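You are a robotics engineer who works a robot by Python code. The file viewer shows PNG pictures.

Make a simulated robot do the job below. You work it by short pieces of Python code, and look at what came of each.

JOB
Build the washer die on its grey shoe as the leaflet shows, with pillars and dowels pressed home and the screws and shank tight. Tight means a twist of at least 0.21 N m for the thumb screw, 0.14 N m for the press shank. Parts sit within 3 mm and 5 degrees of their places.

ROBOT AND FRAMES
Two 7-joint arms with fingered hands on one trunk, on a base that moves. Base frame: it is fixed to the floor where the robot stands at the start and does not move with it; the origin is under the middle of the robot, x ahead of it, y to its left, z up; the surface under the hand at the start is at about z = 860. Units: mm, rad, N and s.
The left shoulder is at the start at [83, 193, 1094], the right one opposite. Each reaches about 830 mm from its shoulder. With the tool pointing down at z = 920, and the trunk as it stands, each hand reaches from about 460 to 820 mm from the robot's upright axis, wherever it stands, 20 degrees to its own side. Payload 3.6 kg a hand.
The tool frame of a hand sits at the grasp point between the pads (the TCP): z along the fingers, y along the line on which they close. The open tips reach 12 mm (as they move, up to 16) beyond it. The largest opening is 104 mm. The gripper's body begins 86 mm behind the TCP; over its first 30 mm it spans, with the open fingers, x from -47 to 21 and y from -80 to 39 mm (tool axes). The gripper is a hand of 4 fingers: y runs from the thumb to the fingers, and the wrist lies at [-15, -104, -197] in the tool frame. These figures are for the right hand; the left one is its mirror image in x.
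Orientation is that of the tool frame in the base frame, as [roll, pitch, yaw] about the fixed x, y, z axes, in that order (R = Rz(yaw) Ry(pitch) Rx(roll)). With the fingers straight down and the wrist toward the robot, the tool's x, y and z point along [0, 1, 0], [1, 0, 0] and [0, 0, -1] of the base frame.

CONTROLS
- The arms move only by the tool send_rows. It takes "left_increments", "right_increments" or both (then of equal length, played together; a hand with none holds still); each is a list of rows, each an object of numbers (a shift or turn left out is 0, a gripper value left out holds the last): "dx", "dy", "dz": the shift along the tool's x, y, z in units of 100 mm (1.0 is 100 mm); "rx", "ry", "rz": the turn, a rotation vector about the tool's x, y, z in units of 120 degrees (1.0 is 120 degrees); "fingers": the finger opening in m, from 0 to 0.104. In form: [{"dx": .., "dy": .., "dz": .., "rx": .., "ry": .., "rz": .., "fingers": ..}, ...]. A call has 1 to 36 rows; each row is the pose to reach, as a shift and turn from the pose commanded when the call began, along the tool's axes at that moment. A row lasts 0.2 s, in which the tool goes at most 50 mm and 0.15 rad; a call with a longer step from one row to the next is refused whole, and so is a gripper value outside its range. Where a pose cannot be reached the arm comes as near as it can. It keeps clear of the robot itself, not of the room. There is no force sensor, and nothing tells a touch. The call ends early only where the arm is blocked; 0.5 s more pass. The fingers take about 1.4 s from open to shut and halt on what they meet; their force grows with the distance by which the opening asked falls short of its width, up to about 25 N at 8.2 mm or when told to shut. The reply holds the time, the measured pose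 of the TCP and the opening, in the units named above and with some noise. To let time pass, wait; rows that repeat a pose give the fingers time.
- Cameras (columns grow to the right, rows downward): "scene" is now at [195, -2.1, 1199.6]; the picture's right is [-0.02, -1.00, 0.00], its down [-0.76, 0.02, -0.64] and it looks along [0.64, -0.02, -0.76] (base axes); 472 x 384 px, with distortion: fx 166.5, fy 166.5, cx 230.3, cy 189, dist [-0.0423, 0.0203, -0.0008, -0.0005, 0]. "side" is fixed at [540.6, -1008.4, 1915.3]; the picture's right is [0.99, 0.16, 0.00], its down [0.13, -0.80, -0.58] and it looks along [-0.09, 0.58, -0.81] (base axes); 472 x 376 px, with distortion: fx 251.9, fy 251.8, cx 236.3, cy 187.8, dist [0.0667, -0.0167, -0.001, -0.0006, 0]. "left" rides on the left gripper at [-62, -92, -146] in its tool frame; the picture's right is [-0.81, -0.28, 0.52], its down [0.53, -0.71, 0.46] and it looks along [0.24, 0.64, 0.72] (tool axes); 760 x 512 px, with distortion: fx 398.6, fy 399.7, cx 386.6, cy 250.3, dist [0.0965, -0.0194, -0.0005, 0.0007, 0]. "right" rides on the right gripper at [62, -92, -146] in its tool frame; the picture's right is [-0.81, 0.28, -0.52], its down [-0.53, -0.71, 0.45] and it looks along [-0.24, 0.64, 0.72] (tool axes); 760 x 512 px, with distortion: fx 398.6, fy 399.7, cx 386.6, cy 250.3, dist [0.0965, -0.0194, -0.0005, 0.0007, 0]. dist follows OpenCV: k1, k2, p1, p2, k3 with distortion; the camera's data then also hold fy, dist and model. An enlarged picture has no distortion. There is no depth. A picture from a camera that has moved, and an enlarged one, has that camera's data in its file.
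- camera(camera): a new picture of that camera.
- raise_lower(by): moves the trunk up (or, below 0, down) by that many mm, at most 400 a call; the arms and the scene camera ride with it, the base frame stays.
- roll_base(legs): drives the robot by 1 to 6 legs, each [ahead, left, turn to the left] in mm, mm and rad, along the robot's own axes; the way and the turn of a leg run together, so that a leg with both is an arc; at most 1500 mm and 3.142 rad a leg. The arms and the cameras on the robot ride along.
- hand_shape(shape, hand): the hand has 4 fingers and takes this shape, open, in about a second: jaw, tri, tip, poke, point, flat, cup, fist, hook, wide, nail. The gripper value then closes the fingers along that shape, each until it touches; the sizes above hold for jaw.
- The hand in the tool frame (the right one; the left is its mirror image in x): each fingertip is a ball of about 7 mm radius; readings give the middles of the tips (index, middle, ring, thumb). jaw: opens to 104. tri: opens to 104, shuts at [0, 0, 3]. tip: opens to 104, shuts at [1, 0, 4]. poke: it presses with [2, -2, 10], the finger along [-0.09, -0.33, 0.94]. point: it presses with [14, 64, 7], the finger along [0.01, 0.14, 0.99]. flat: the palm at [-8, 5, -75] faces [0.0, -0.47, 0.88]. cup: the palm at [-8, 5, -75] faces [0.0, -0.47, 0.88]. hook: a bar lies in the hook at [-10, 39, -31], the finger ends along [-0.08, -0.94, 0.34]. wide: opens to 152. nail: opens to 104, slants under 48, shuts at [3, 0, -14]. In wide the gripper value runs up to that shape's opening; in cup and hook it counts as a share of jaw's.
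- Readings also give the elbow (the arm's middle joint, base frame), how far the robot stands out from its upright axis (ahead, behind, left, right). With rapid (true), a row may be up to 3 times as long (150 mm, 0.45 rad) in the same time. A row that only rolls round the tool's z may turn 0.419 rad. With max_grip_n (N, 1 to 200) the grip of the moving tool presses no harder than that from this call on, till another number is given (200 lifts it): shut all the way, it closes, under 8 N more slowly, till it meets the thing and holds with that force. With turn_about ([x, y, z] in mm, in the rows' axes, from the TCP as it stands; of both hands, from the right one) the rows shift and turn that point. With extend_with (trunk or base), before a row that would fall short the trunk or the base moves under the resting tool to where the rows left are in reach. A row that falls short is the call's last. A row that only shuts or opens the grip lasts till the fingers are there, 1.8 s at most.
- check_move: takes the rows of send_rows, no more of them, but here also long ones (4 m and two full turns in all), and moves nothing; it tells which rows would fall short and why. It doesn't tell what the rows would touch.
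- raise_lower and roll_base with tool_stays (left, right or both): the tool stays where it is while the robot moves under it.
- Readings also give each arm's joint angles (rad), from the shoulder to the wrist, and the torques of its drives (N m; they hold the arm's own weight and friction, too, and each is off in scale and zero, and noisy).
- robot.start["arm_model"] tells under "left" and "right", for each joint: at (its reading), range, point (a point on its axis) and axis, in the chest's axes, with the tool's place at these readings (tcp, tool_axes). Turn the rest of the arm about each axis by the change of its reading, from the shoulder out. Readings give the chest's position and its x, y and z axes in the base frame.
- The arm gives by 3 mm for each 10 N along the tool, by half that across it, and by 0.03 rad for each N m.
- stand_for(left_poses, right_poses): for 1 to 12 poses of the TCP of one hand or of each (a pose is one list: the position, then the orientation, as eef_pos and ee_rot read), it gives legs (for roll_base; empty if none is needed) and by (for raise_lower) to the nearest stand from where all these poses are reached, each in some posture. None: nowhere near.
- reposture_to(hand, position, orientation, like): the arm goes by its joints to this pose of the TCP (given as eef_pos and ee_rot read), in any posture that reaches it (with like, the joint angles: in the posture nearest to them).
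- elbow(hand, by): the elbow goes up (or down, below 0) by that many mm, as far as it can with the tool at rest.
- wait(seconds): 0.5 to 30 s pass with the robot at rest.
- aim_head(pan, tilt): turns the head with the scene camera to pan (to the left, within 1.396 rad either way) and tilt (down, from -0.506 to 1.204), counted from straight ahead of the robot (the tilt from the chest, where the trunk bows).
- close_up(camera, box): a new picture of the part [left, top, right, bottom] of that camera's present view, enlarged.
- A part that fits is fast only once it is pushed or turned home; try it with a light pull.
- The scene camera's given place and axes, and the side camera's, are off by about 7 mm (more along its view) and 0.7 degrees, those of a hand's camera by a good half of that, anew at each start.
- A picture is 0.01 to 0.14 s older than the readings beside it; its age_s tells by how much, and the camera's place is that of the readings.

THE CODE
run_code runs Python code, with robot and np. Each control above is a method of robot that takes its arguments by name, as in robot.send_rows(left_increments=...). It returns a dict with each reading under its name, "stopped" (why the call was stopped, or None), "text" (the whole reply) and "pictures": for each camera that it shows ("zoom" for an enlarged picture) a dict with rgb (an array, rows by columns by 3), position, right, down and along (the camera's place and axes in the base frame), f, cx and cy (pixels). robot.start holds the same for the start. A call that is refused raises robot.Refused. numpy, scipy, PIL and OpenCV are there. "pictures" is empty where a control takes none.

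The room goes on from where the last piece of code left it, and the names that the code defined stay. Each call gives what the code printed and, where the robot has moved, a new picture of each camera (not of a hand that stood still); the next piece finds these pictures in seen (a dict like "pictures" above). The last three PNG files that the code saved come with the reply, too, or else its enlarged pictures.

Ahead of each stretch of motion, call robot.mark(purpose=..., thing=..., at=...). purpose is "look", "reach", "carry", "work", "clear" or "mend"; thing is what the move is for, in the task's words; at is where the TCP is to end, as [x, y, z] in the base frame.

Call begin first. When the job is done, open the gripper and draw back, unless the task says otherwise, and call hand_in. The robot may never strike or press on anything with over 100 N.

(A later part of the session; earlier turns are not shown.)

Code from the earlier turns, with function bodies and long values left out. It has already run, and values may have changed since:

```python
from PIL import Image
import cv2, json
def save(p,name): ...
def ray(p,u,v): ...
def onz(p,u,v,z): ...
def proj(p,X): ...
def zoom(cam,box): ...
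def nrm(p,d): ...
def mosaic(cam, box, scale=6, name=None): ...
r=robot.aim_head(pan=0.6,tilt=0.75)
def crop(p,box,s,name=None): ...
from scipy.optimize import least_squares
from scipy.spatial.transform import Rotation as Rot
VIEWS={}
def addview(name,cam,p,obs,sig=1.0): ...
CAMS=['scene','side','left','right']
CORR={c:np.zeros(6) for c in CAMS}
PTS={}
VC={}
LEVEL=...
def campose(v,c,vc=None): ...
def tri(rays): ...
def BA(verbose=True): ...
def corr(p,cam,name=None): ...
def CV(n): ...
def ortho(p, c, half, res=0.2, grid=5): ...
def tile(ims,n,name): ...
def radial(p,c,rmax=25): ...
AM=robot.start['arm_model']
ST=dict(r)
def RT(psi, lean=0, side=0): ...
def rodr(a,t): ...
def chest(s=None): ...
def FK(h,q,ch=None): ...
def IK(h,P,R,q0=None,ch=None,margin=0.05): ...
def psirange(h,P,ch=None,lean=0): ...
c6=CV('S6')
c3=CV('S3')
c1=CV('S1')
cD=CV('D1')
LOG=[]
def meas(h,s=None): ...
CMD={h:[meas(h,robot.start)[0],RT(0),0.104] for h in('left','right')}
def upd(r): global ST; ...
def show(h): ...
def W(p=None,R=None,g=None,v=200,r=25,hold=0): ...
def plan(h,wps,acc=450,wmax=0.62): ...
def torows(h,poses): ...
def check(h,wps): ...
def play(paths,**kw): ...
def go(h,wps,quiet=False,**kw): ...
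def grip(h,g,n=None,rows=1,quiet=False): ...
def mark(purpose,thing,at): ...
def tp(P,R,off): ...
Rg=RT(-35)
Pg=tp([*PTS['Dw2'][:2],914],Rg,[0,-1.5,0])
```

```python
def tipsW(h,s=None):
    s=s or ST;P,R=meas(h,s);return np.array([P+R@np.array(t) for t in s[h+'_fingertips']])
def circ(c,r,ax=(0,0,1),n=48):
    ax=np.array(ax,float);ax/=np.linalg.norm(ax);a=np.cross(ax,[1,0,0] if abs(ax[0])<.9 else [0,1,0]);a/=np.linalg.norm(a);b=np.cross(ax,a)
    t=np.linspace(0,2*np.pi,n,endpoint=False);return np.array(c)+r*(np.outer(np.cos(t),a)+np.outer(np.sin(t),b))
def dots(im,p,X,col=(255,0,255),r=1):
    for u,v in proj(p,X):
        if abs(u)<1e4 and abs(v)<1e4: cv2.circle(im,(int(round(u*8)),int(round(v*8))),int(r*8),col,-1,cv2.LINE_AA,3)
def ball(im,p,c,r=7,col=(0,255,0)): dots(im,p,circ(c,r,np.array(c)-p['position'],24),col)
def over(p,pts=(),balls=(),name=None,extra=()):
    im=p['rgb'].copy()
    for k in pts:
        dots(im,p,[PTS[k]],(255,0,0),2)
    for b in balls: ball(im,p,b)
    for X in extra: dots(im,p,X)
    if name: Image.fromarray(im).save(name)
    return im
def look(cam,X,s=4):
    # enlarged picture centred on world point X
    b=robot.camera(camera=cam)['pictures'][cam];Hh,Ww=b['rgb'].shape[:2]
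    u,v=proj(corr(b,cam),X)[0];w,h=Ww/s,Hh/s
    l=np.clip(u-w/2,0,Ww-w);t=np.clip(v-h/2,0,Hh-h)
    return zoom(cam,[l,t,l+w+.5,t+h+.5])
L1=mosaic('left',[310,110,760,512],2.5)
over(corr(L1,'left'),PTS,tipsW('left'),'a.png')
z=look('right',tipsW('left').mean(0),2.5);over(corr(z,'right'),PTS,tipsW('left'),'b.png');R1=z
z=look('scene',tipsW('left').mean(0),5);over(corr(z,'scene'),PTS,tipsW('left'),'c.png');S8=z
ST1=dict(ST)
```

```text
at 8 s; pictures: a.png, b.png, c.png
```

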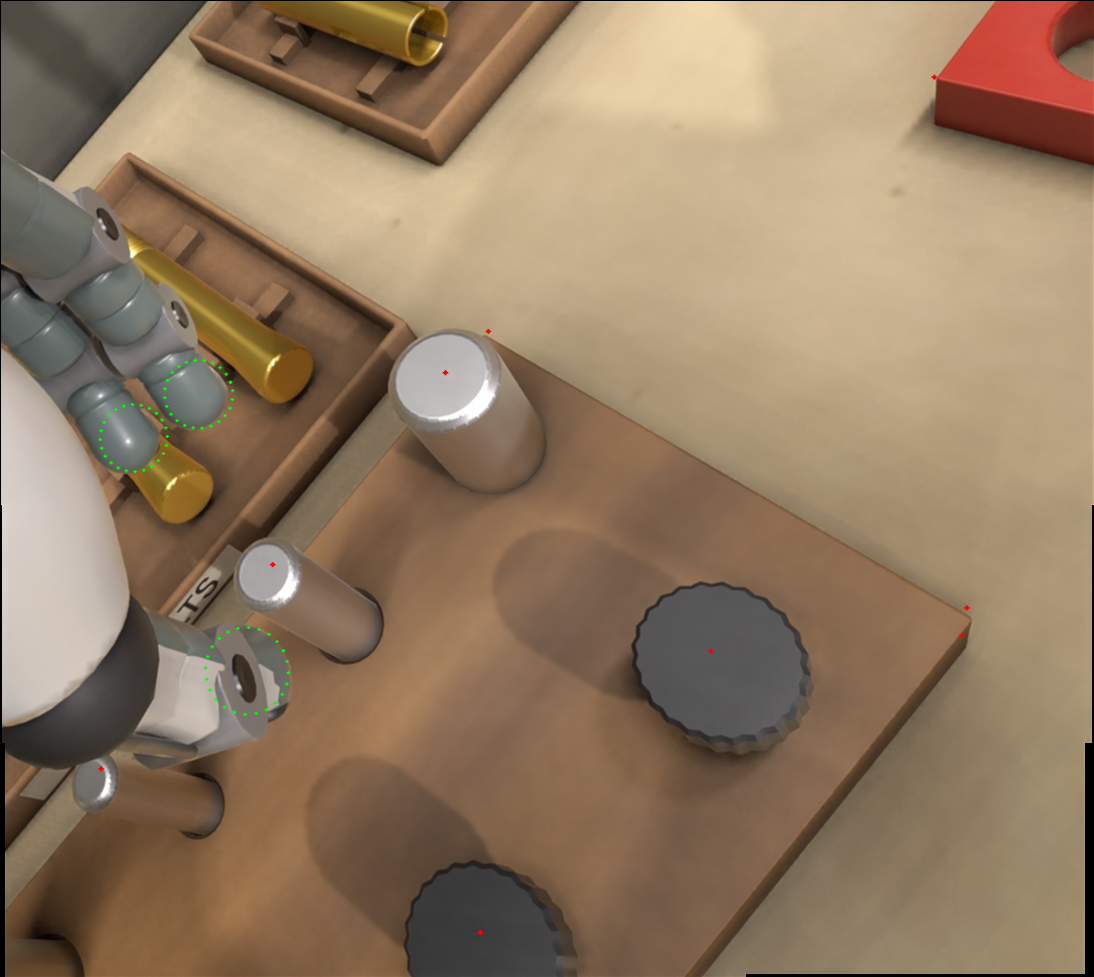

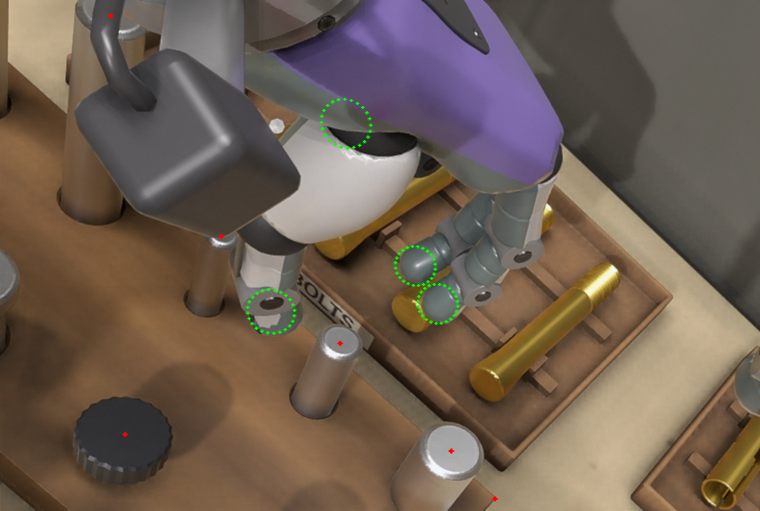

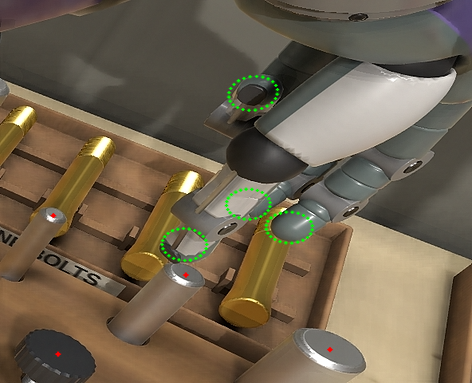

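```python
import inspect
FIX={}
def BA(verbose=True):
    cnt={}
    for v in VIEWS.values():
        for k,uv in v['obs'].items(): cnt.setdefault(k,[]).append(ray(v['p'],*uv))
    names=[k for k in cnt if len(cnt[k])>=2 or k in FIX]
    ix={k:i for i,k in enumerate(names)}
    vn=list(VIEWS)
    x0=np.concatenate([CORR[c] for c in CAMS]+[VC.get(n,np.zeros(6)) for n in vn]+[FIX[k][0] if k in FIX else (PTS[k] if k in PTS else tri(cnt[k])) for k in names])
    nv=len(vn)
    pre={n:([ix[k] for k in VIEWS[n]['obs'] if k in ix],np.array([uv for k,uv in VIEWS[n]['obs'].items() if k in ix],float).reshape(-1,2)) for n in vn}
    def res(x,detail=False):
        C={c:x[6*i:6*i+6] for i,c in enumerate(CAMS)}; V=x[24:24+6*nv].reshape(-1,6); P=x[24+6*nv:].reshape(-1,3)
        out=[];det={}
        for j,n in enumerate(vn):
            v=VIEWS[n];R,o=campose(v,C[v['cam']],V[j]); ii,uv=pre[n]
            c=(P[ii]-o)@R;p=v['p']
            e=np.stack([p['f']*c[:,0]/c[:,2]+p['cx'],p['f']*c[:,1]/c[:,2]+p['cy']],1)-uv
            det[n]=e; out.append(e.ravel()/v['sig'])
            s=v.get('vs',1.0)*(0.05 if v['cam']=='side' else 1)
            out.append(V[j]/(s*np.array([.0007]*3+[.3]*3)))
        for c in CAMS:
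            s=1 if c in('scene','side') else .55
            out.append(C[c]/(s*np.array([.008,.008,.008,4,4,7])))
        for g in LEVEL:
            z=np.array([P[ix[k],2] for k in g if k in ix])
            if len(z)>1: out.append((z-z.mean())/0.15)
        for k,(X,s) in FIX.items():
            if k in ix: out.append((P[ix[k]]-X)/s)
        return det if detail else np.concatenate(out)
    s=least_squares(res,x0,loss='soft_l1',f_scale=2,x_scale='jac',max_nfev=25)
    x=s.x
    for i,c in enumerate(CAMS): CORR[c]=x[6*i:6*i+6].copy()
    for j,n in enumerate(vn): VC[n]=x[24+6*j:30+6*j].copy()
    for k,i in ix.items(): PTS[k]=x[24+6*nv+3*i:27+6*nv+3*i].copy()
    if verbose:
        det=res(x,True)
        for n in vn:
            e=np.linalg.norm(det[n],axis=1);ks=[k for k in VIEWS[n]['obs'] if k in ix]
            if len(e): print(n,'%.1f'%np.sqrt((e**2).mean()),*[(k,round(float(a),1)) for k,a in zip(ks,e) if a>3*VIEWS[n]['sig']],end='; ')
        print()
        for c in CAMS: print(c,np.degrees(CORR[c][:3]).round(2).tolist(),CORR[c][3:].round(2).tolist())
T=tipsW('left',ST1)
FIX['i1']=(T[0],0.6);FIX['m1']=(T[1],0.6)
addview('L1','left',L1,dict(shank=(441,376),Dw2=(265,573),Dw1=(92,783),sc2=(720,661),rFR=(971,619),rFRb=(966,644),dBL=(936,79),i1=(195,396),m1=(128,440)),2.0)
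addview('R1','right',R1,dict(i1=(439,304),m1=(416,265),Dw2=(340,343),shank=(451,451),sc1=(124,435)),1.5)
addview('S8','scene',S8,dict(i1=(293,225),Dw2=(185,273),Dw1=(53,214),shank=(330,348)),1.5)
BA()
for k in['Dw2','Dw1','P1','P2','hPL','hDL','hDR','hPR','sFRb','i1','m1']:print(k,PTS[k],PTS[k]-FIX[k][0] if k in FIX else '')
print(VC['L1'],VC['L0'])
# reading noise
xs=[robot.camera(camera='left')['pictures']['left']['position'] for i in range(4)];print(np.array(xs))
```

```text
S1 0.5; S6 1.3 ('gFR', 3.5); D1 0.8; L0 1.3; S2 0.9; R0 1.1; D2 1.3 ('rBR', 5.3); S3 0.7; S5 1.5 ('sc1', 4.1) ('sc2', 3.5); S4 0.9; S7 1.3; L1 2.9; R1 0.7; S8 0.6; 
scene [-0.67, 0.33, -0.05] [9.51, 2.24, -2.57]
side [0.1, -0.21, 0.14] [0.04, -3.9, -5.13]
left [-0.14, 0.27, -0.13] [0.41, -0.41, -2.3]
right [-0.09, -0.1, -0.33] [-1.24, 1.31, 2.96]
Dw2 [ 614.6 -125.1  925.2] 
Dw1 [626.6 -70.  925.1] 
P1 [650.7  39.2 977.1] 
P2 [638.6 -15.3 977.1] 
hPL [531.3 404.4 890.1] 
hDL [521.8 359.1 890.1] 
hDR [495.  238.1 890.1] 
hPR [485.2 193.  890.1] 
sFRb [429.7 172.6 861.1] 
i1 [ 630.7 -147.5  956.1] [-0.2 -0.1  0.1]
m1 [ 640.2 -133.2  955.9] [-0.   0.1  0.1]
[-0.  -0.  -0.   0.2 -0.2 -0.2] [ 0.   0.   0.  -0.3  0.1  0.2]
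[[ 501.2 -120.8 1106.7]
 [ 501.2 -120.8 1106.7]
 [ 501.2 -120.8 1106.7]
 [ 501.2 -120.8 1106.7]]
at 8 s; pictures: none, as the robot has not moved
```

```python
def err(h): return meas(h)[0]-CMD[h][0]
def pincentre(h,rad,s=None):
    # centre (tool frame) of an upright round part touched by index, middle, thumb
    t=np.array((s or ST)[h+'_fingertips'])[[0,1,3]]
    f=lambda c: np.linalg.norm(t[:,:2]-c[:2],axis=1)-c[2]
    c=least_squares(f,[0,0,rad+7]).x;return c
Pg=tp([*PTS['Dw2'][:2],913],Rg,[0,-1.5,0])
go('left',[W(Pg-err('left')*[1,1,0],g=0.036,v=100)])
grip('left',0.0,n=25)
print(pincentre('left',8))
```

```text
left t 8.8 pos [ 613.3 -125.8  913.9] err [-0.7 -0.9  0.9] roterr(deg) [-0.15, -0.01, -0.17] w 36.1 stopped None
  tips [[-9.2, 24.2, 4.3], [9.0, 24.7, 4.0], [25.4, -7.1, -55.0], [0.1, -26.5, 3.7]] q [1.962, 0.082, -1.236, 1.283, 0.977, -1.253, 0.534] tq [17.44, -0.52, 6.35, 1.68, -0.36, 0.64, -0.07]
left t 10.7 pos [ 613.4 -125.9  913.6] err [-0.6 -1.   0.6] roterr(deg) [-0.24, 0.06, -0.17] w 7.2 stopped None
  tips [[-9.0, 6.8, 2.7], [10.9, 9.8, 3.4], [24.4, -7.2, -60.4], [-1.5, -11.3, 2.8]] q [1.962, 0.084, -1.236, 1.285, 0.977, -1.251, 0.534] tq [17.01, -0.72, 6.68, 2.05, -0.41, 0.56, -0.02]
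[ 2.1  0.8 12.6]
at 11 s; pictures: scene, left, side
```

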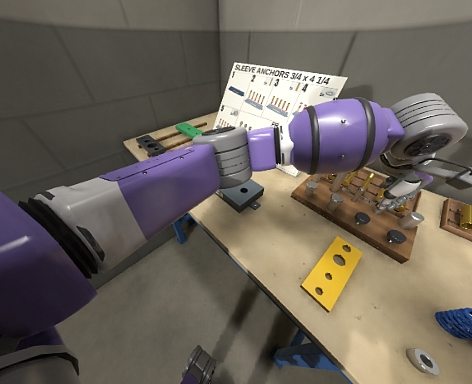

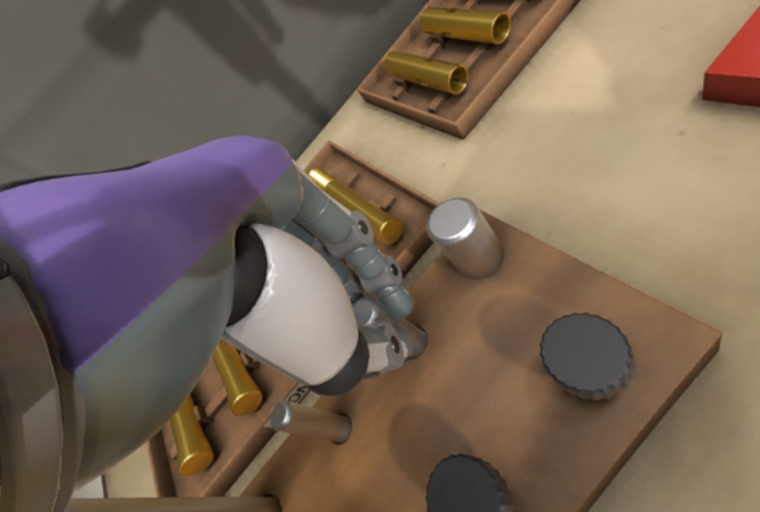

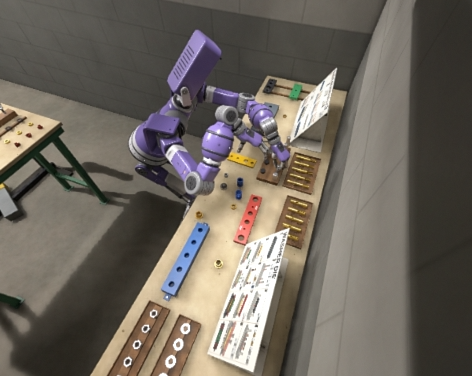

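```python
def cyl(c0,c1,r,p):
    # outline points of a cylinder seen from p
    c0,c1=np.array(c0,float),np.array(c1,float);a=c1-c0;a/=np.linalg.norm(a)
    n=np.cross(a,c0-p['position']);n/=np.linalg.norm(n);t=np.linspace(0,1,12)[:,None]
    return np.vstack([circ(c0,r,a,24),circ(c1,r,a,24),c0+t*(c1-c0)+r*n,c0+t*(c1-c0)-r*n])
def views(X,cams=(('left',5),('right',5),('scene',6)),fn=None,name='a.png',h=None):
    ims=[];out={}
    for cam,s in cams:
        z=look(cam,X,s);q=corr(z,cam);out[cam]=q;out[cam+'_raw']=z
        im=q['rgb'].copy()
        if fn: 
            for Y in fn(q): dots(im,q,Y,r=0.8)
        if h:
            for b in tipsW(h)[[0,1,3]]: ball(im,q,b)
        ims.append(im)
    tile(ims,2,name);return out
c=PTS['Dw2']
V=views(c-[0,0,20],fn=lambda q:[cyl(c-[0,0,2],c-[0,0,44],8,q)],h='left')
```

```text
at 11 s; pictures: a.png
```

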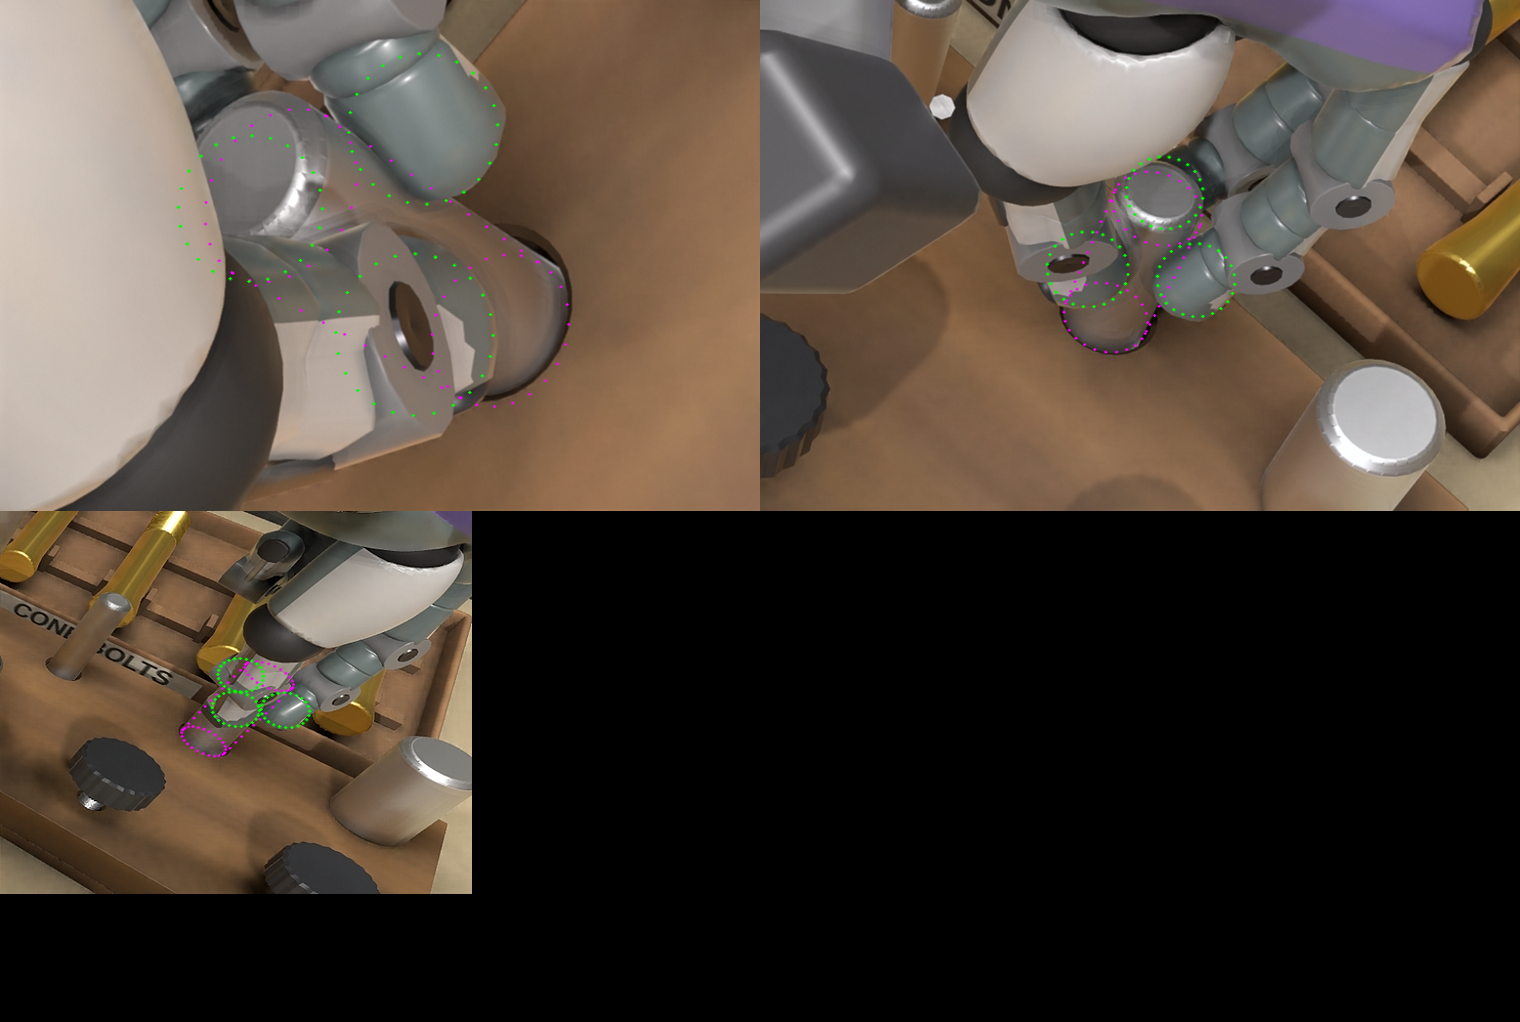

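```python
mark('carry','thick dowel',[*PTS['hDR'][:2],950])
P=CMD['left'][0]
go('left',[W(P+[0,0,22],v=60,r=5),W(P+[0,0,50],v=120)])
print(pincentre('left',8))
P,R=meas('left');c=P+R@[2.1,0.8,-11.6];a=R[:,2]
V=views(c+a*30,cams=(('left',5),('right',4),('scene',6),('side',6)),fn=lambda q:[cyl(c+2*a,c+58*a,8,q)])
```

```text
left t 12.0 pos [ 613.1 -124.9  962.3] err [-0.9 -0.  -0.7] roterr(deg) [-0.24, 0.06, -0.17] w 5.4 stopped None
  tips [[-8.2, 4.4, 2.8], [9.6, 13.0, 5.3], [24.6, -4.9, -65.1], [2.2, -9.5, 2.2]] q [2.04, 0.063, -1.18, 1.253, 1.031, -1.328, 0.504] tq [17.92, -0.28, 6.17, 1.88, -0.46, 0.83, -0.05]
[ 3.7  2.5 12.1]
at 12 s; pictures: scene, left, side, a.png
```

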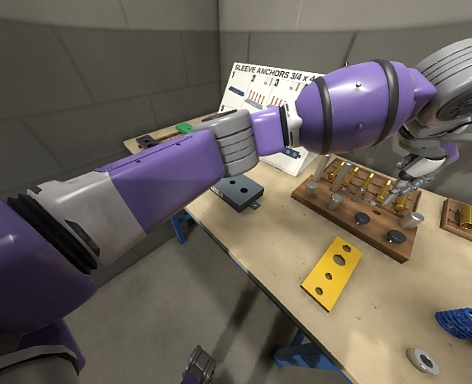

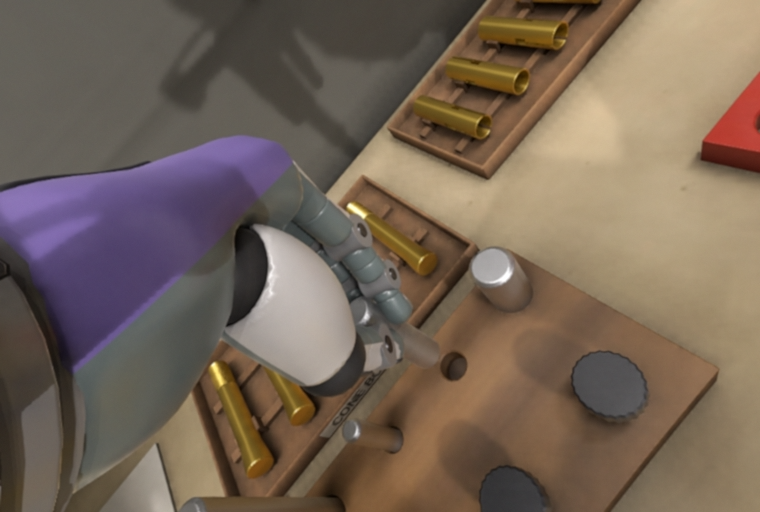

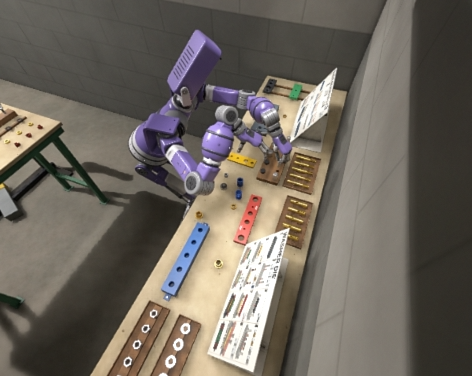

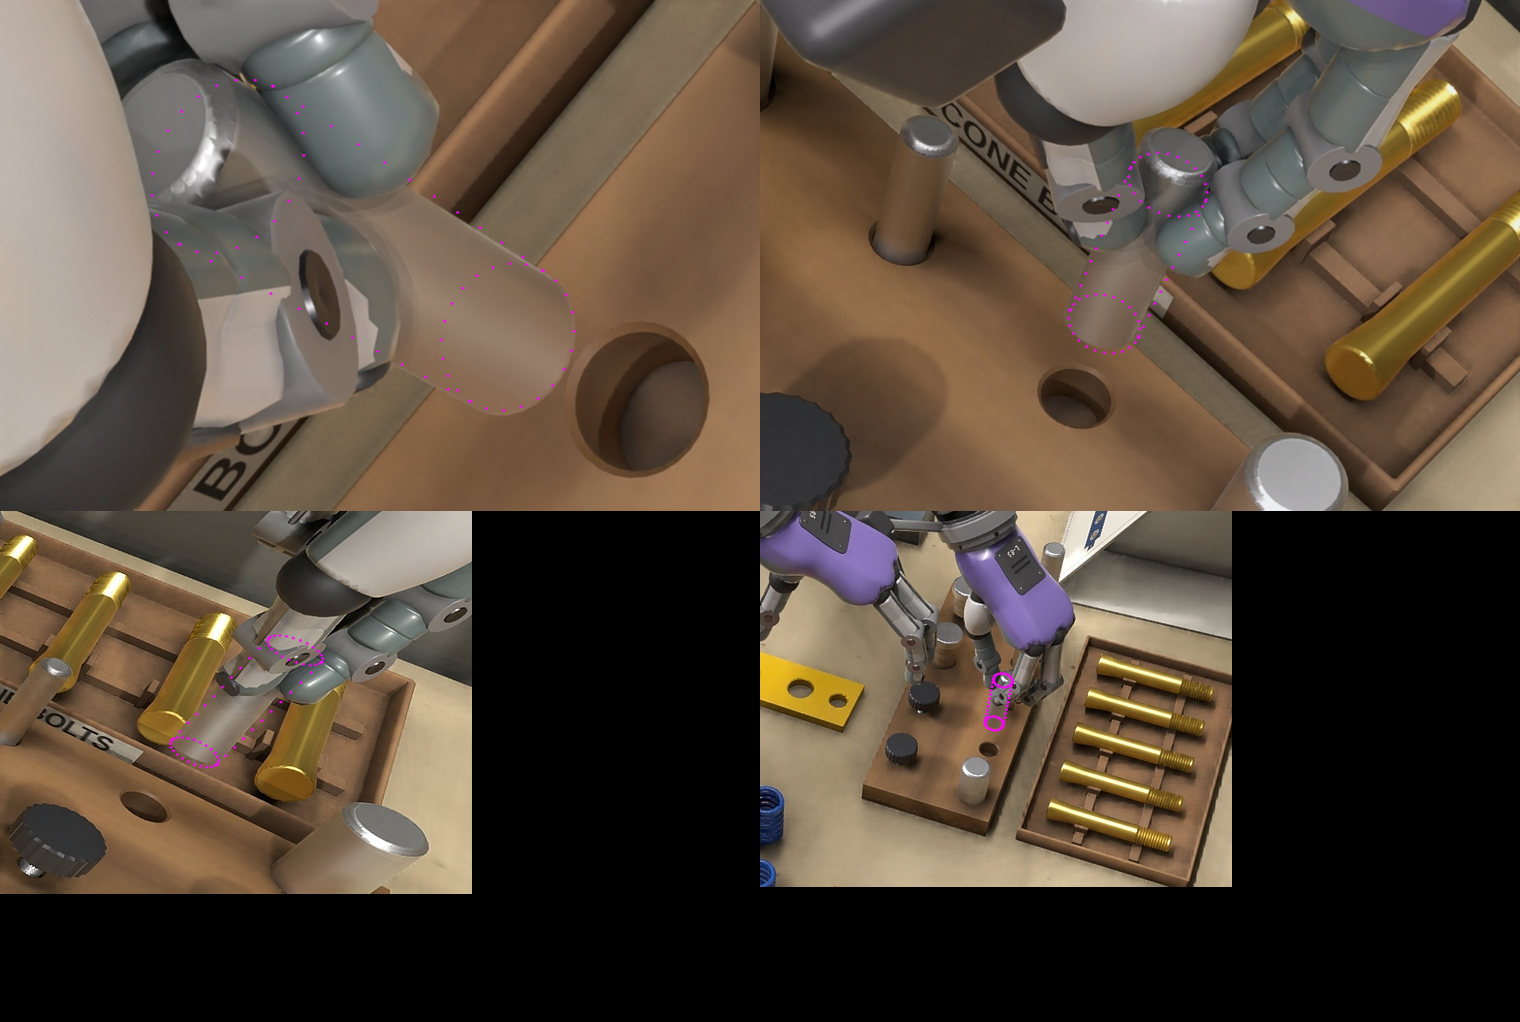

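```python
def fitcyl(obs,c0,r,L,sL=0.3,ch=1.8):
    # obs: list of (pic, kind, (u,v)); kind: 's' side line, 'b' bottom rim, 't' top rim, 'c' centre of top face
    rays=[(k,*ray(p,*uv)) for p,k,uv in obs]
    def un(x):
        a=np.array([x[3],x[4],-1.]);return x[:3],a/np.linalg.norm(a),x[5]
    def res(x):
        c,a,l=un(x);out=[(l-L)/sL*0.2,x[3]/0.3*0.2,x[4]/0.3*0.2]
        for k,o,d in rays:
            if k=='s':
                n=np.cross(a,d);out.append(abs((c-o)@n)/np.linalg.norm(n)-r)
            elif k=='c':
                e=np.cross(c-o,d);out+=list(e)
            else:
                cc=c+a*(l-ch if k=='b' else ch);X=o+d*((cc-o)@a)/(d@a)
                v=X-cc;v/=np.linalg.norm(v);tn=np.cross(a,v);n=np.cross(tn,d);n/=np.linalg.norm(n)
                out.append((np.linalg.norm(X-cc)-r)*abs(n@v))
        return np.array(out)
    s=least_squares(res,[*c0,0,0,L]);c,a,l=un(s.x)
    print('top',c,'tilt deg',np.degrees(a[:2]).round(1),'L',round(l,1),'bottom',c+a*l,'res',np.round(s.fun[3:],1));return c,a,l
def O(p,**kw): return [(p,k,uv) for k,l in kw.items() for uv in l]
obs=O(V['left'],s=[(420,190),(530,255),(400,367),(470,405)],b=[(575,330),(560,385),(510,414)],t=[(190,59)])+O(V['right'],s=[(332,250),(312,310),(406,275),(380,335)],b=[(345,352)],c=[(418,152)])+O(V['scene'],s=[(190,206),(175,231),(250,216),(225,246)],b=[(195,255)])
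c,a,l=fitcyl(obs,c,8,60,2)
P,R=meas('left');print(R.T@(c-P),R.T@(c+a*l-P),np.degrees(R.T@a))
ims=[]
for cam in('left','right','scene'):
    ims.append(over(V[cam],extra=[cyl(c+1.8*a,c+(l-1.8)*a,8,V[cam])]))
tile(ims,3,'a.png')
```

```text
top [ 619.3 -121.9  977.4] tilt deg [-4.7 -2. ] L 63.9 bottom [ 614.  -124.2  913.8] res [ 0.4  0.4  0.1  0.5 -0.4  0.1  0.3  0.3  0.4 -0.4 -0.2  0.1 -0.5  0.   0.1  0.   0.4 -0.9 -0.3  0.1  0.5]
[  5.9   3.4 -15.1] [ 1.3  0.3 48.5] [-4.1 -2.8 57.1]
at 12 s; pictures: none, as the robot has not moved
```

```python
def align(a,b=(0,0,1)):
    a=np.array(a,float)/np.linalg.norm(a);b=np.array(b,float);v=np.cross(a,b);n=np.linalg.norm(v)
    return np.eye(3) if n<1e-9 else Rot.from_rotvec(v/n*np.arctan2(n,a@b)).as_matrix()
HELD=dict(b=R.T@(c+a*l-P),a=R.T@a,L=l)
def posefor(X,psi,held=None):
    held=held or HELD
    Rr=RT(psi)@align(held['a']);return np.array(X,float)-Rr@held['b'],Rr
Pp,Rp=posefor([*PTS['hDR'][:2],898],-35)
wps=[W([600,-110,1005],r=30),W([545,0,1010],r=60),W(Pp+[0,-10,45],Rp,r=35),W(Pp,v=90)]
check('left',wps)
mark('carry','thick dowel',Pp)
go('left',wps)
def heldnow(h):
    P,R=meas(h);b=P+R@HELD['b'];a=R@HELD['a'];return b-a*HELD['L'],a,b
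c,a,b=heldnow('left');print(pincentre('left',8),b)
V=views(b,cams=(('left',5),('scene',6),('side',6)),fn=lambda q:[cyl(c+1.8*a,b-1.8*a,8,q),circ(PTS['hDR'],9.3,n=30)])
```

```text
14 rows: every row is in reach
left fingertips at the last pose, as now bent (base frame): [[489.0, 227.0, 944.0], [506.0, 236.0, 943.0], [495.0, 257.0, 1013.0], [483.0, 243.0, 944.0]]
left t 15.2 pos [489.  238.  946.7] err [-1.1  2.3  0.5] roterr(deg) [0.09, -0.18, -0.05] w 4.4 stopped None
  tips [[-8.5, 4.3, 3.2], [8.9, 10.8, 4.9], [24.6, -4.9, -65.1], [0.1, -9.9, 1.9]] q [1.662, 1.293, -0.857, 2.159, 1.389, -1.175, 0.201] tq [9.74, 5.49, 7.13, 0.4, -0.33, 0.9, -0.07]
[ 2.5  1.3 11.4] [494.1 240.5 898.5]
at 15 s; pictures: scene, left, side, a.png
```

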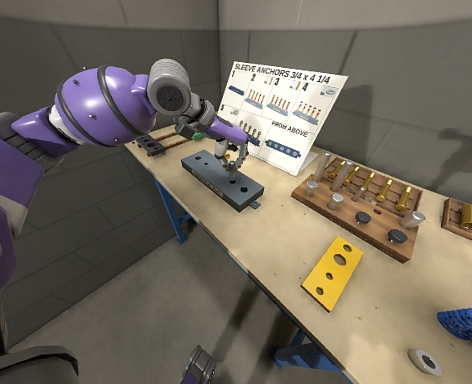

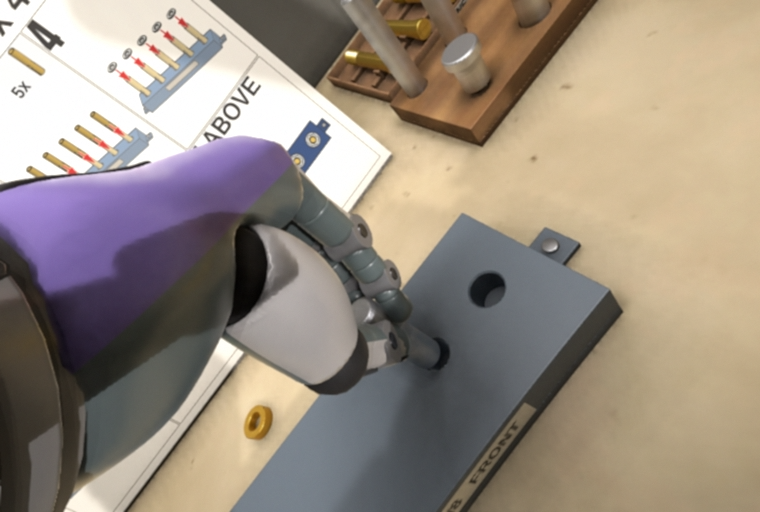

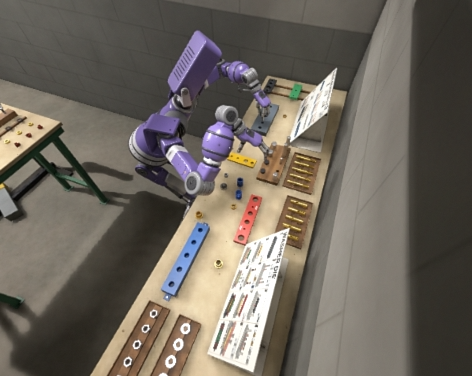

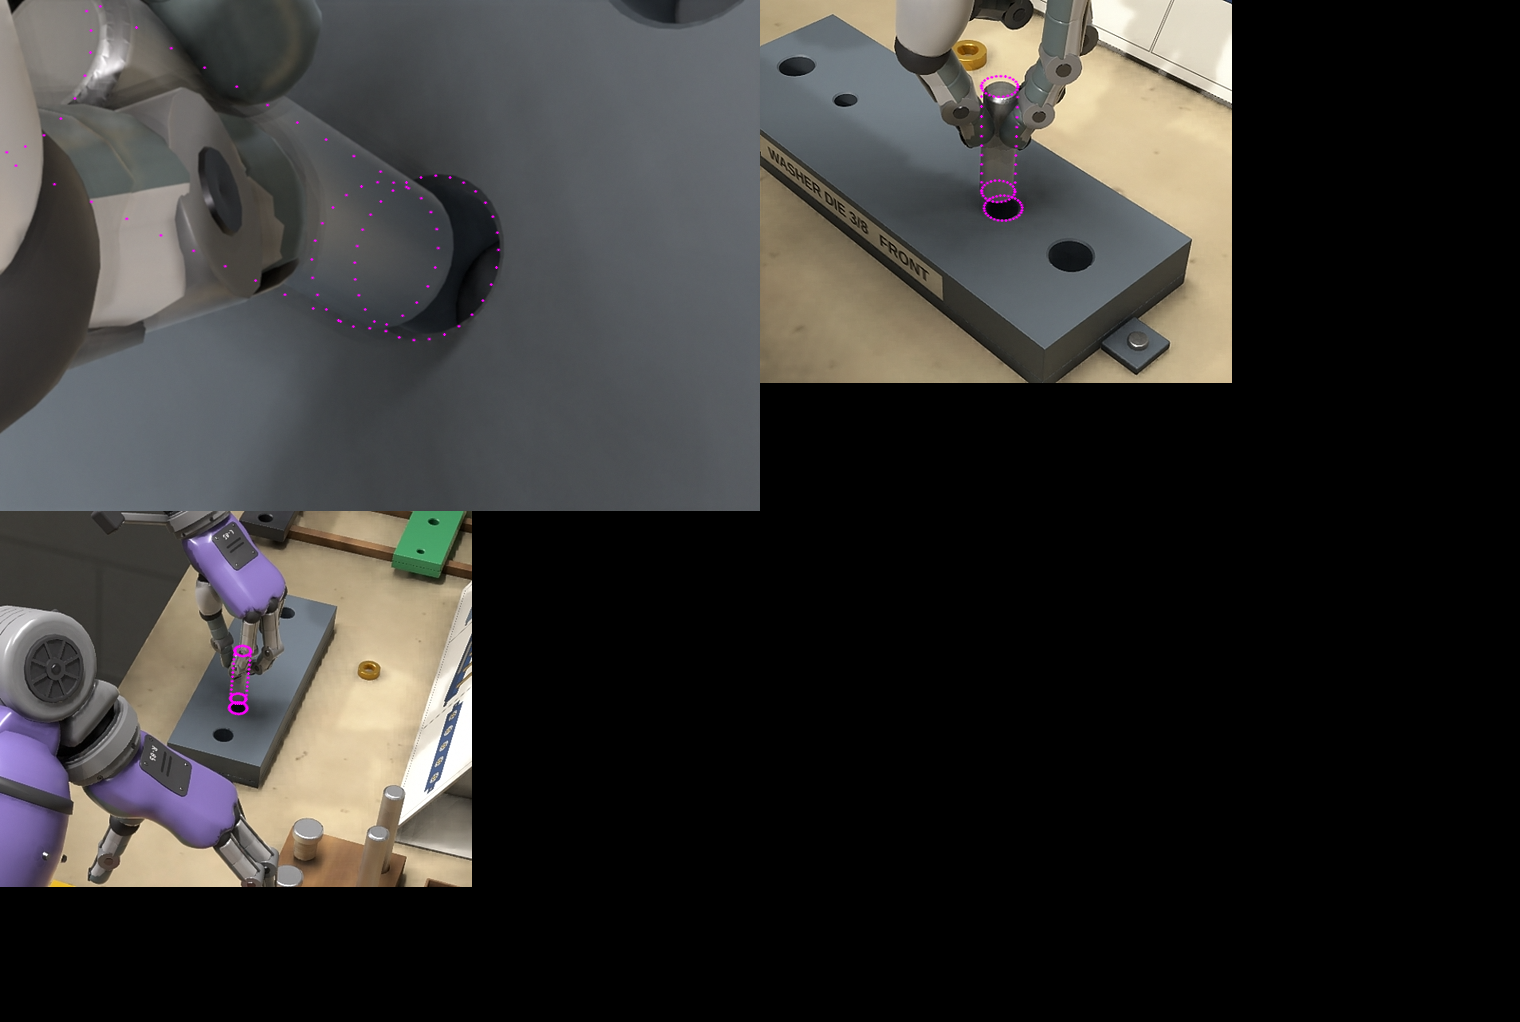

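```python
def focus(cam,X,half,size=500):
    # corrected square picture centred on X, 'half' mm each way
    b=robot.camera(camera=cam)['pictures'][cam];q=corr(b,cam)
    dist=(np.array(X)-q['position'])@q['along'];Hh=b['rgb'].shape[0]
    k=1/max(0.35,((np.array(X)-q['position'])@q['along'])/np.linalg.norm(np.array(X)-q['position']))
    s=float(np.clip(Hh/(2.1*half*b['f']/dist*k),1.2,6))
    z=corr(look(cam,X,s),cam)
    # re-aim: virtual camera looking straight at X
    al=np.array(X,float)-z['position'];D=np.linalg.norm(al);al/=D
    rt=np.cross(al,[0,0,1]);rt/=np.linalg.norm(rt);dn=np.cross(al,rt);f=size/2/half*D
    Rv=np.array([rt,dn,al]).T;Rz=np.array([z['right'],z['down'],z['along']]).T
    Kz=np.array([[z['f'],0,z['cx']],[0,z['f'],z['cy']],[0,0,1]]);Kv=np.array([[f,0,size/2],[0,f,size/2],[0,0,1]])
    M=Kz@Rz.T@Rv@np.linalg.inv(Kv)
    im=cv2.warpPerspective(z['rgb'],M,(size,size),flags=cv2.INTER_CUBIC|cv2.WARP_INVERSE_MAP)
    return dict(rgb=im,position=z['position'],right=rt,down=dn,along=al,f=f,cx=size/2,cy=size/2)
def bright(im):
    m=np.percentile(im,60);g=np.clip(np.log(0.5)/np.log(max(m,8)/255),0.5,1.0)
    return (255*(im/255.)**g).astype(np.uint8)
def F(X,half,cams=('left','scene','side'),fn=None,name='a.png',h=None,size=500):
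    out={};ims=[]
    for cam in cams:
        q=focus(cam,X,half,size);out[cam]=q;im=bright(q['rgb'])
        if fn:
            for Y in fn(q): dots(im,q,Y,r=0.9)
        if h:
            for b_ in tipsW(h)[[0,1,3]]: ball(im,q,b_)
        ims.append(im)
    tile(ims,len(ims),name);return out
V=F(b+[0,0,25],42,fn=lambda q:[cyl(c+1.8*a,b-1.8*a,8,q),circ(PTS['hDR'],9.3,n=30)])
```

```text
at 15 s; pictures: a.png
```

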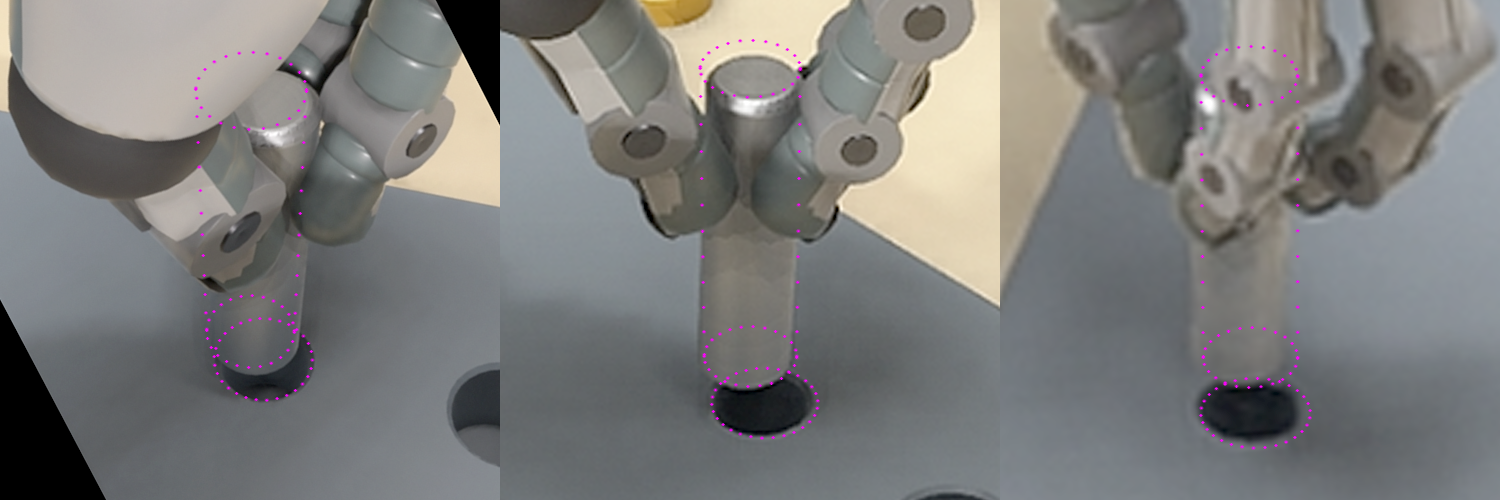

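```python
obs=O(V['left'],s=[(306,260),(301,320)],b=[(250,375)],c=[(272,98)])+O(V['scene'],s=[(206,100),(200,260),(198,340),(301,100),(296,260),(292,345)],b=[(245,390)],c=[(254,76)])+O(V['side'],s=[(198,260),(195,350),(293,240),(290,350)])
c,a,l=fitcyl(obs,c,8,62,2)
def sethold(h,c,a,l):
    global HELD
    P,R=meas(h);HELD=dict(b=R.T@(c+a*l-P),a=R.T@a,L=l);print('held',HELD['b'],np.degrees(HELD['a'][:2]))
sethold('left',c,a,l)
```

```text
top [492.  238.  960.9] tilt deg [0.9 2.3] L 62.6 bottom [492.9 240.5 898.4] res [ 0.4  0.9  0.3 -0.5  0.1 -0.5 -0.1  0.4  0.4 -0.7 -0.3 -0.3 -0.2  0.2  0.   0.3 -0.8  0.1  0.8 -0. ]
held [ 0.7 -0.7 48.6] [-1.9 -3.5]
at 15 s; pictures: none, as the robot has not moved
```

```python
def goto_held(h,X,psi,v=40,comp=True,quiet=False,via=None):
    Pp,Rp=posefor(X,psi);e=err(h)*[1,1,0] if comp else 0
    go(h,(via or [])+[W(Pp-e,Rp,v=v)],quiet=quiet);c,a,b=heldnow(h);print('  tip at',b,'off',b-X);return b-X
X=np.array([*PTS['hDR'][:2],892.])
Pp,Rp=posefor(X,-35)
mark('carry','thick dowel',Pp-[0,0,20])
go('left',[W(Pp-0.5*err('left')*[1,1,0],Rp,v=30)]);print(heldnow('left')[2]-X)
```

```text
left t 16.3 pos [492.6 236.9 942.1] err [0.2 0.5 1.6] roterr(deg) [0.14, 0.09, 0.12] w 4.5 stopped None
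  tips [[-8.5, 4.3, 3.2], [8.7, 12.2, 5.0], [24.6, -4.9, -65.1], [0.1, -9.9, 1.9]] q [1.642, 1.293, -0.855, 2.129, 1.421, -1.141, 0.182] tq [9.22, 5.3, 6.64, 0.0, -0.28, 0.83, -0.03]
[ 0.7 -0.5  1.6]
at 16 s; pictures: scene, left, side
```

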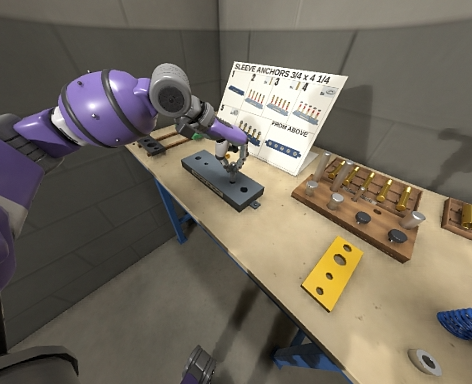

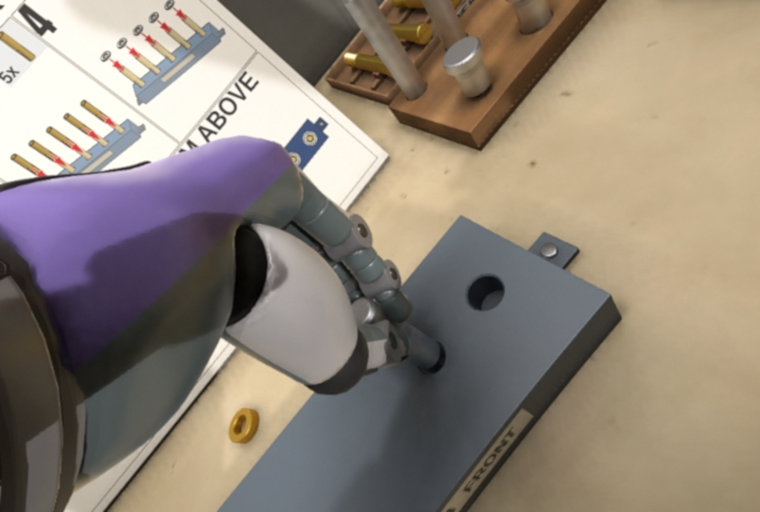

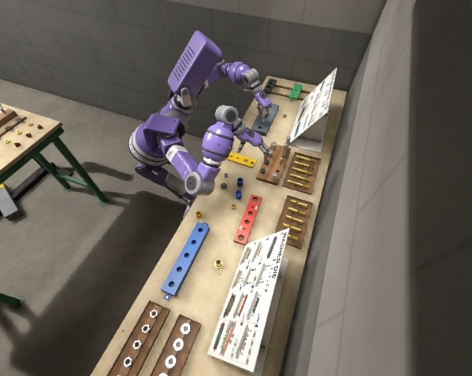

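```python
def force(h,s0,s1=None):
    s1=s1 or ST;J=FK(h,s1[h+'_joint angles'],chest(s1))[2].copy();J[:3]/=1000
    dt=np.array(s1[h+'_joint torques'])-np.array(s0[h+'_joint torques'])
    return np.linalg.lstsq(J[:3].T,dt,rcond=None)[0]
s0=dict(ST)
P=CMD['left'][0]
mark('work','thick dowel',P-[0,0,24])
go('left',[W(P+[-0.4,0.3,-22],v=30)]);print(heldnow('left')[2],force('left',s0))
c,a,b=heldnow('left')
V=F(PTS['hDR']+[0,0,22],42,fn=lambda q:[circ(c+1.8*a,8,a,24),circ(PTS['hDR'],9.3,n=30)])
```

```text
left t 17.5 pos [492.6 235.3 922.1] err [ 0.6 -1.4  3.6] roterr(deg) [-0.01, -0.22, 0.05] w 4.3 stopped None
  tips [[-8.5, 4.3, 3.2], [8.5, 11.2, 4.2], [24.6, -4.9, -65.1], [0.1, -9.9, 1.9]] q [1.637, 1.314, -0.925, 2.138, 1.388, -1.072, 0.185] tq [6.92, 5.43, 4.7, 0.59, -0.18, 0.33, -0.08]
[496.  235.9 873.6] [-2.1  0.  -4.4]
at 18 s; pictures: scene, left, side, a.png
```

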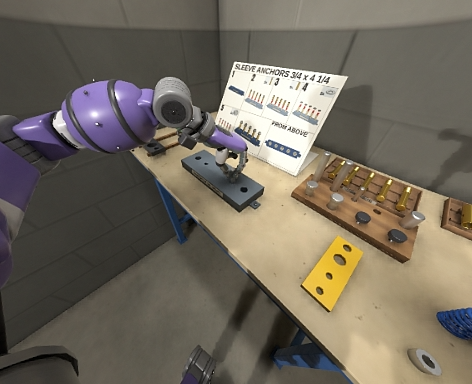

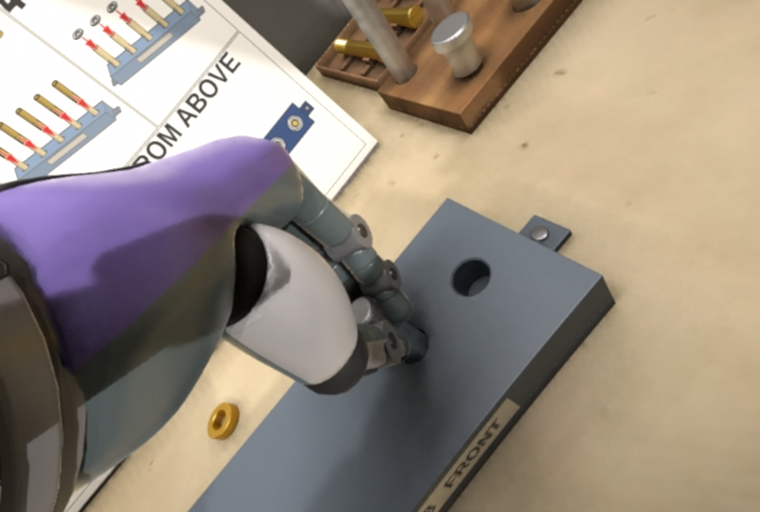

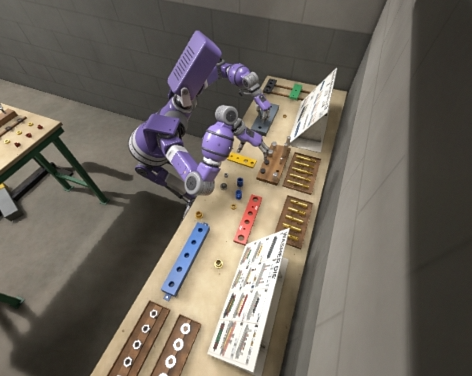

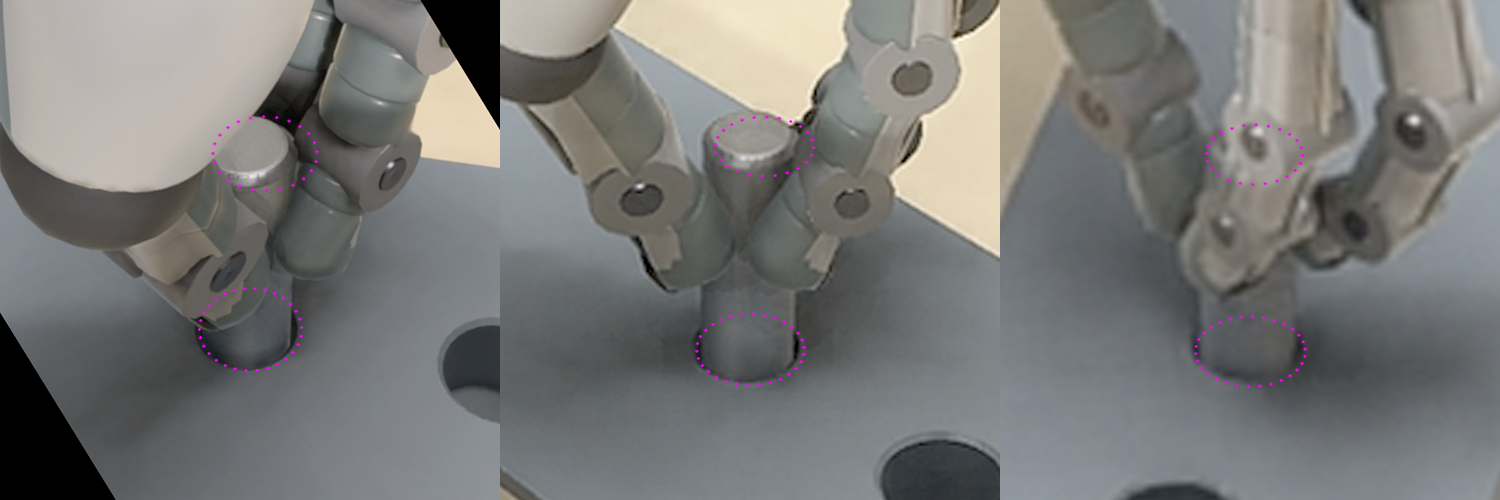

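```python
def zon(p,uv,xy):
    o,d=ray(p,*uv);t=((np.array(xy[:2])-o[:2])@d[:2])/(d[:2]@d[:2]);return o+t*d
print(zon(V['left'],(251,144),PTS['hDR']),zon(V['scene'],(248,134),PTS['hDR']))
P=CMD['left'][0]
go('left',[W(P+[0,0.8,-12],v=25)]);print(heldnow('left')[2],force('left',s0))
def ruler(xy,zs,r): return [circ([xy[0],xy[1],z],r,n=20) for z in zs]
V=F(PTS['hDR']+[0,0,22],42,cams=('left','scene'))
```

```text
[495. 238. 937.] [494.8 238.4 936.4]
left t 18.4 pos [492.6 236.9 914.4] err [ 0.6 -0.6  7.9] roterr(deg) [-0.09, -0.44, 0.05] w 4.2 stopped None
  tips [[-8.9, 4.5, 2.9], [9.3, 10.6, 3.6], [24.6, -4.9, -65.1], [-0.7, -10.0, 3.0]] q [1.613, 1.321, -0.93, 2.142, 1.372, -1.04, 0.185] tq [3.25, 5.93, 2.01, 0.18, -0.19, -0.84, -0.24]
[496.2 237.4 866. ] [ -3.    1.5 -11.9]
at 18 s; pictures: scene, left, side, a.png
```

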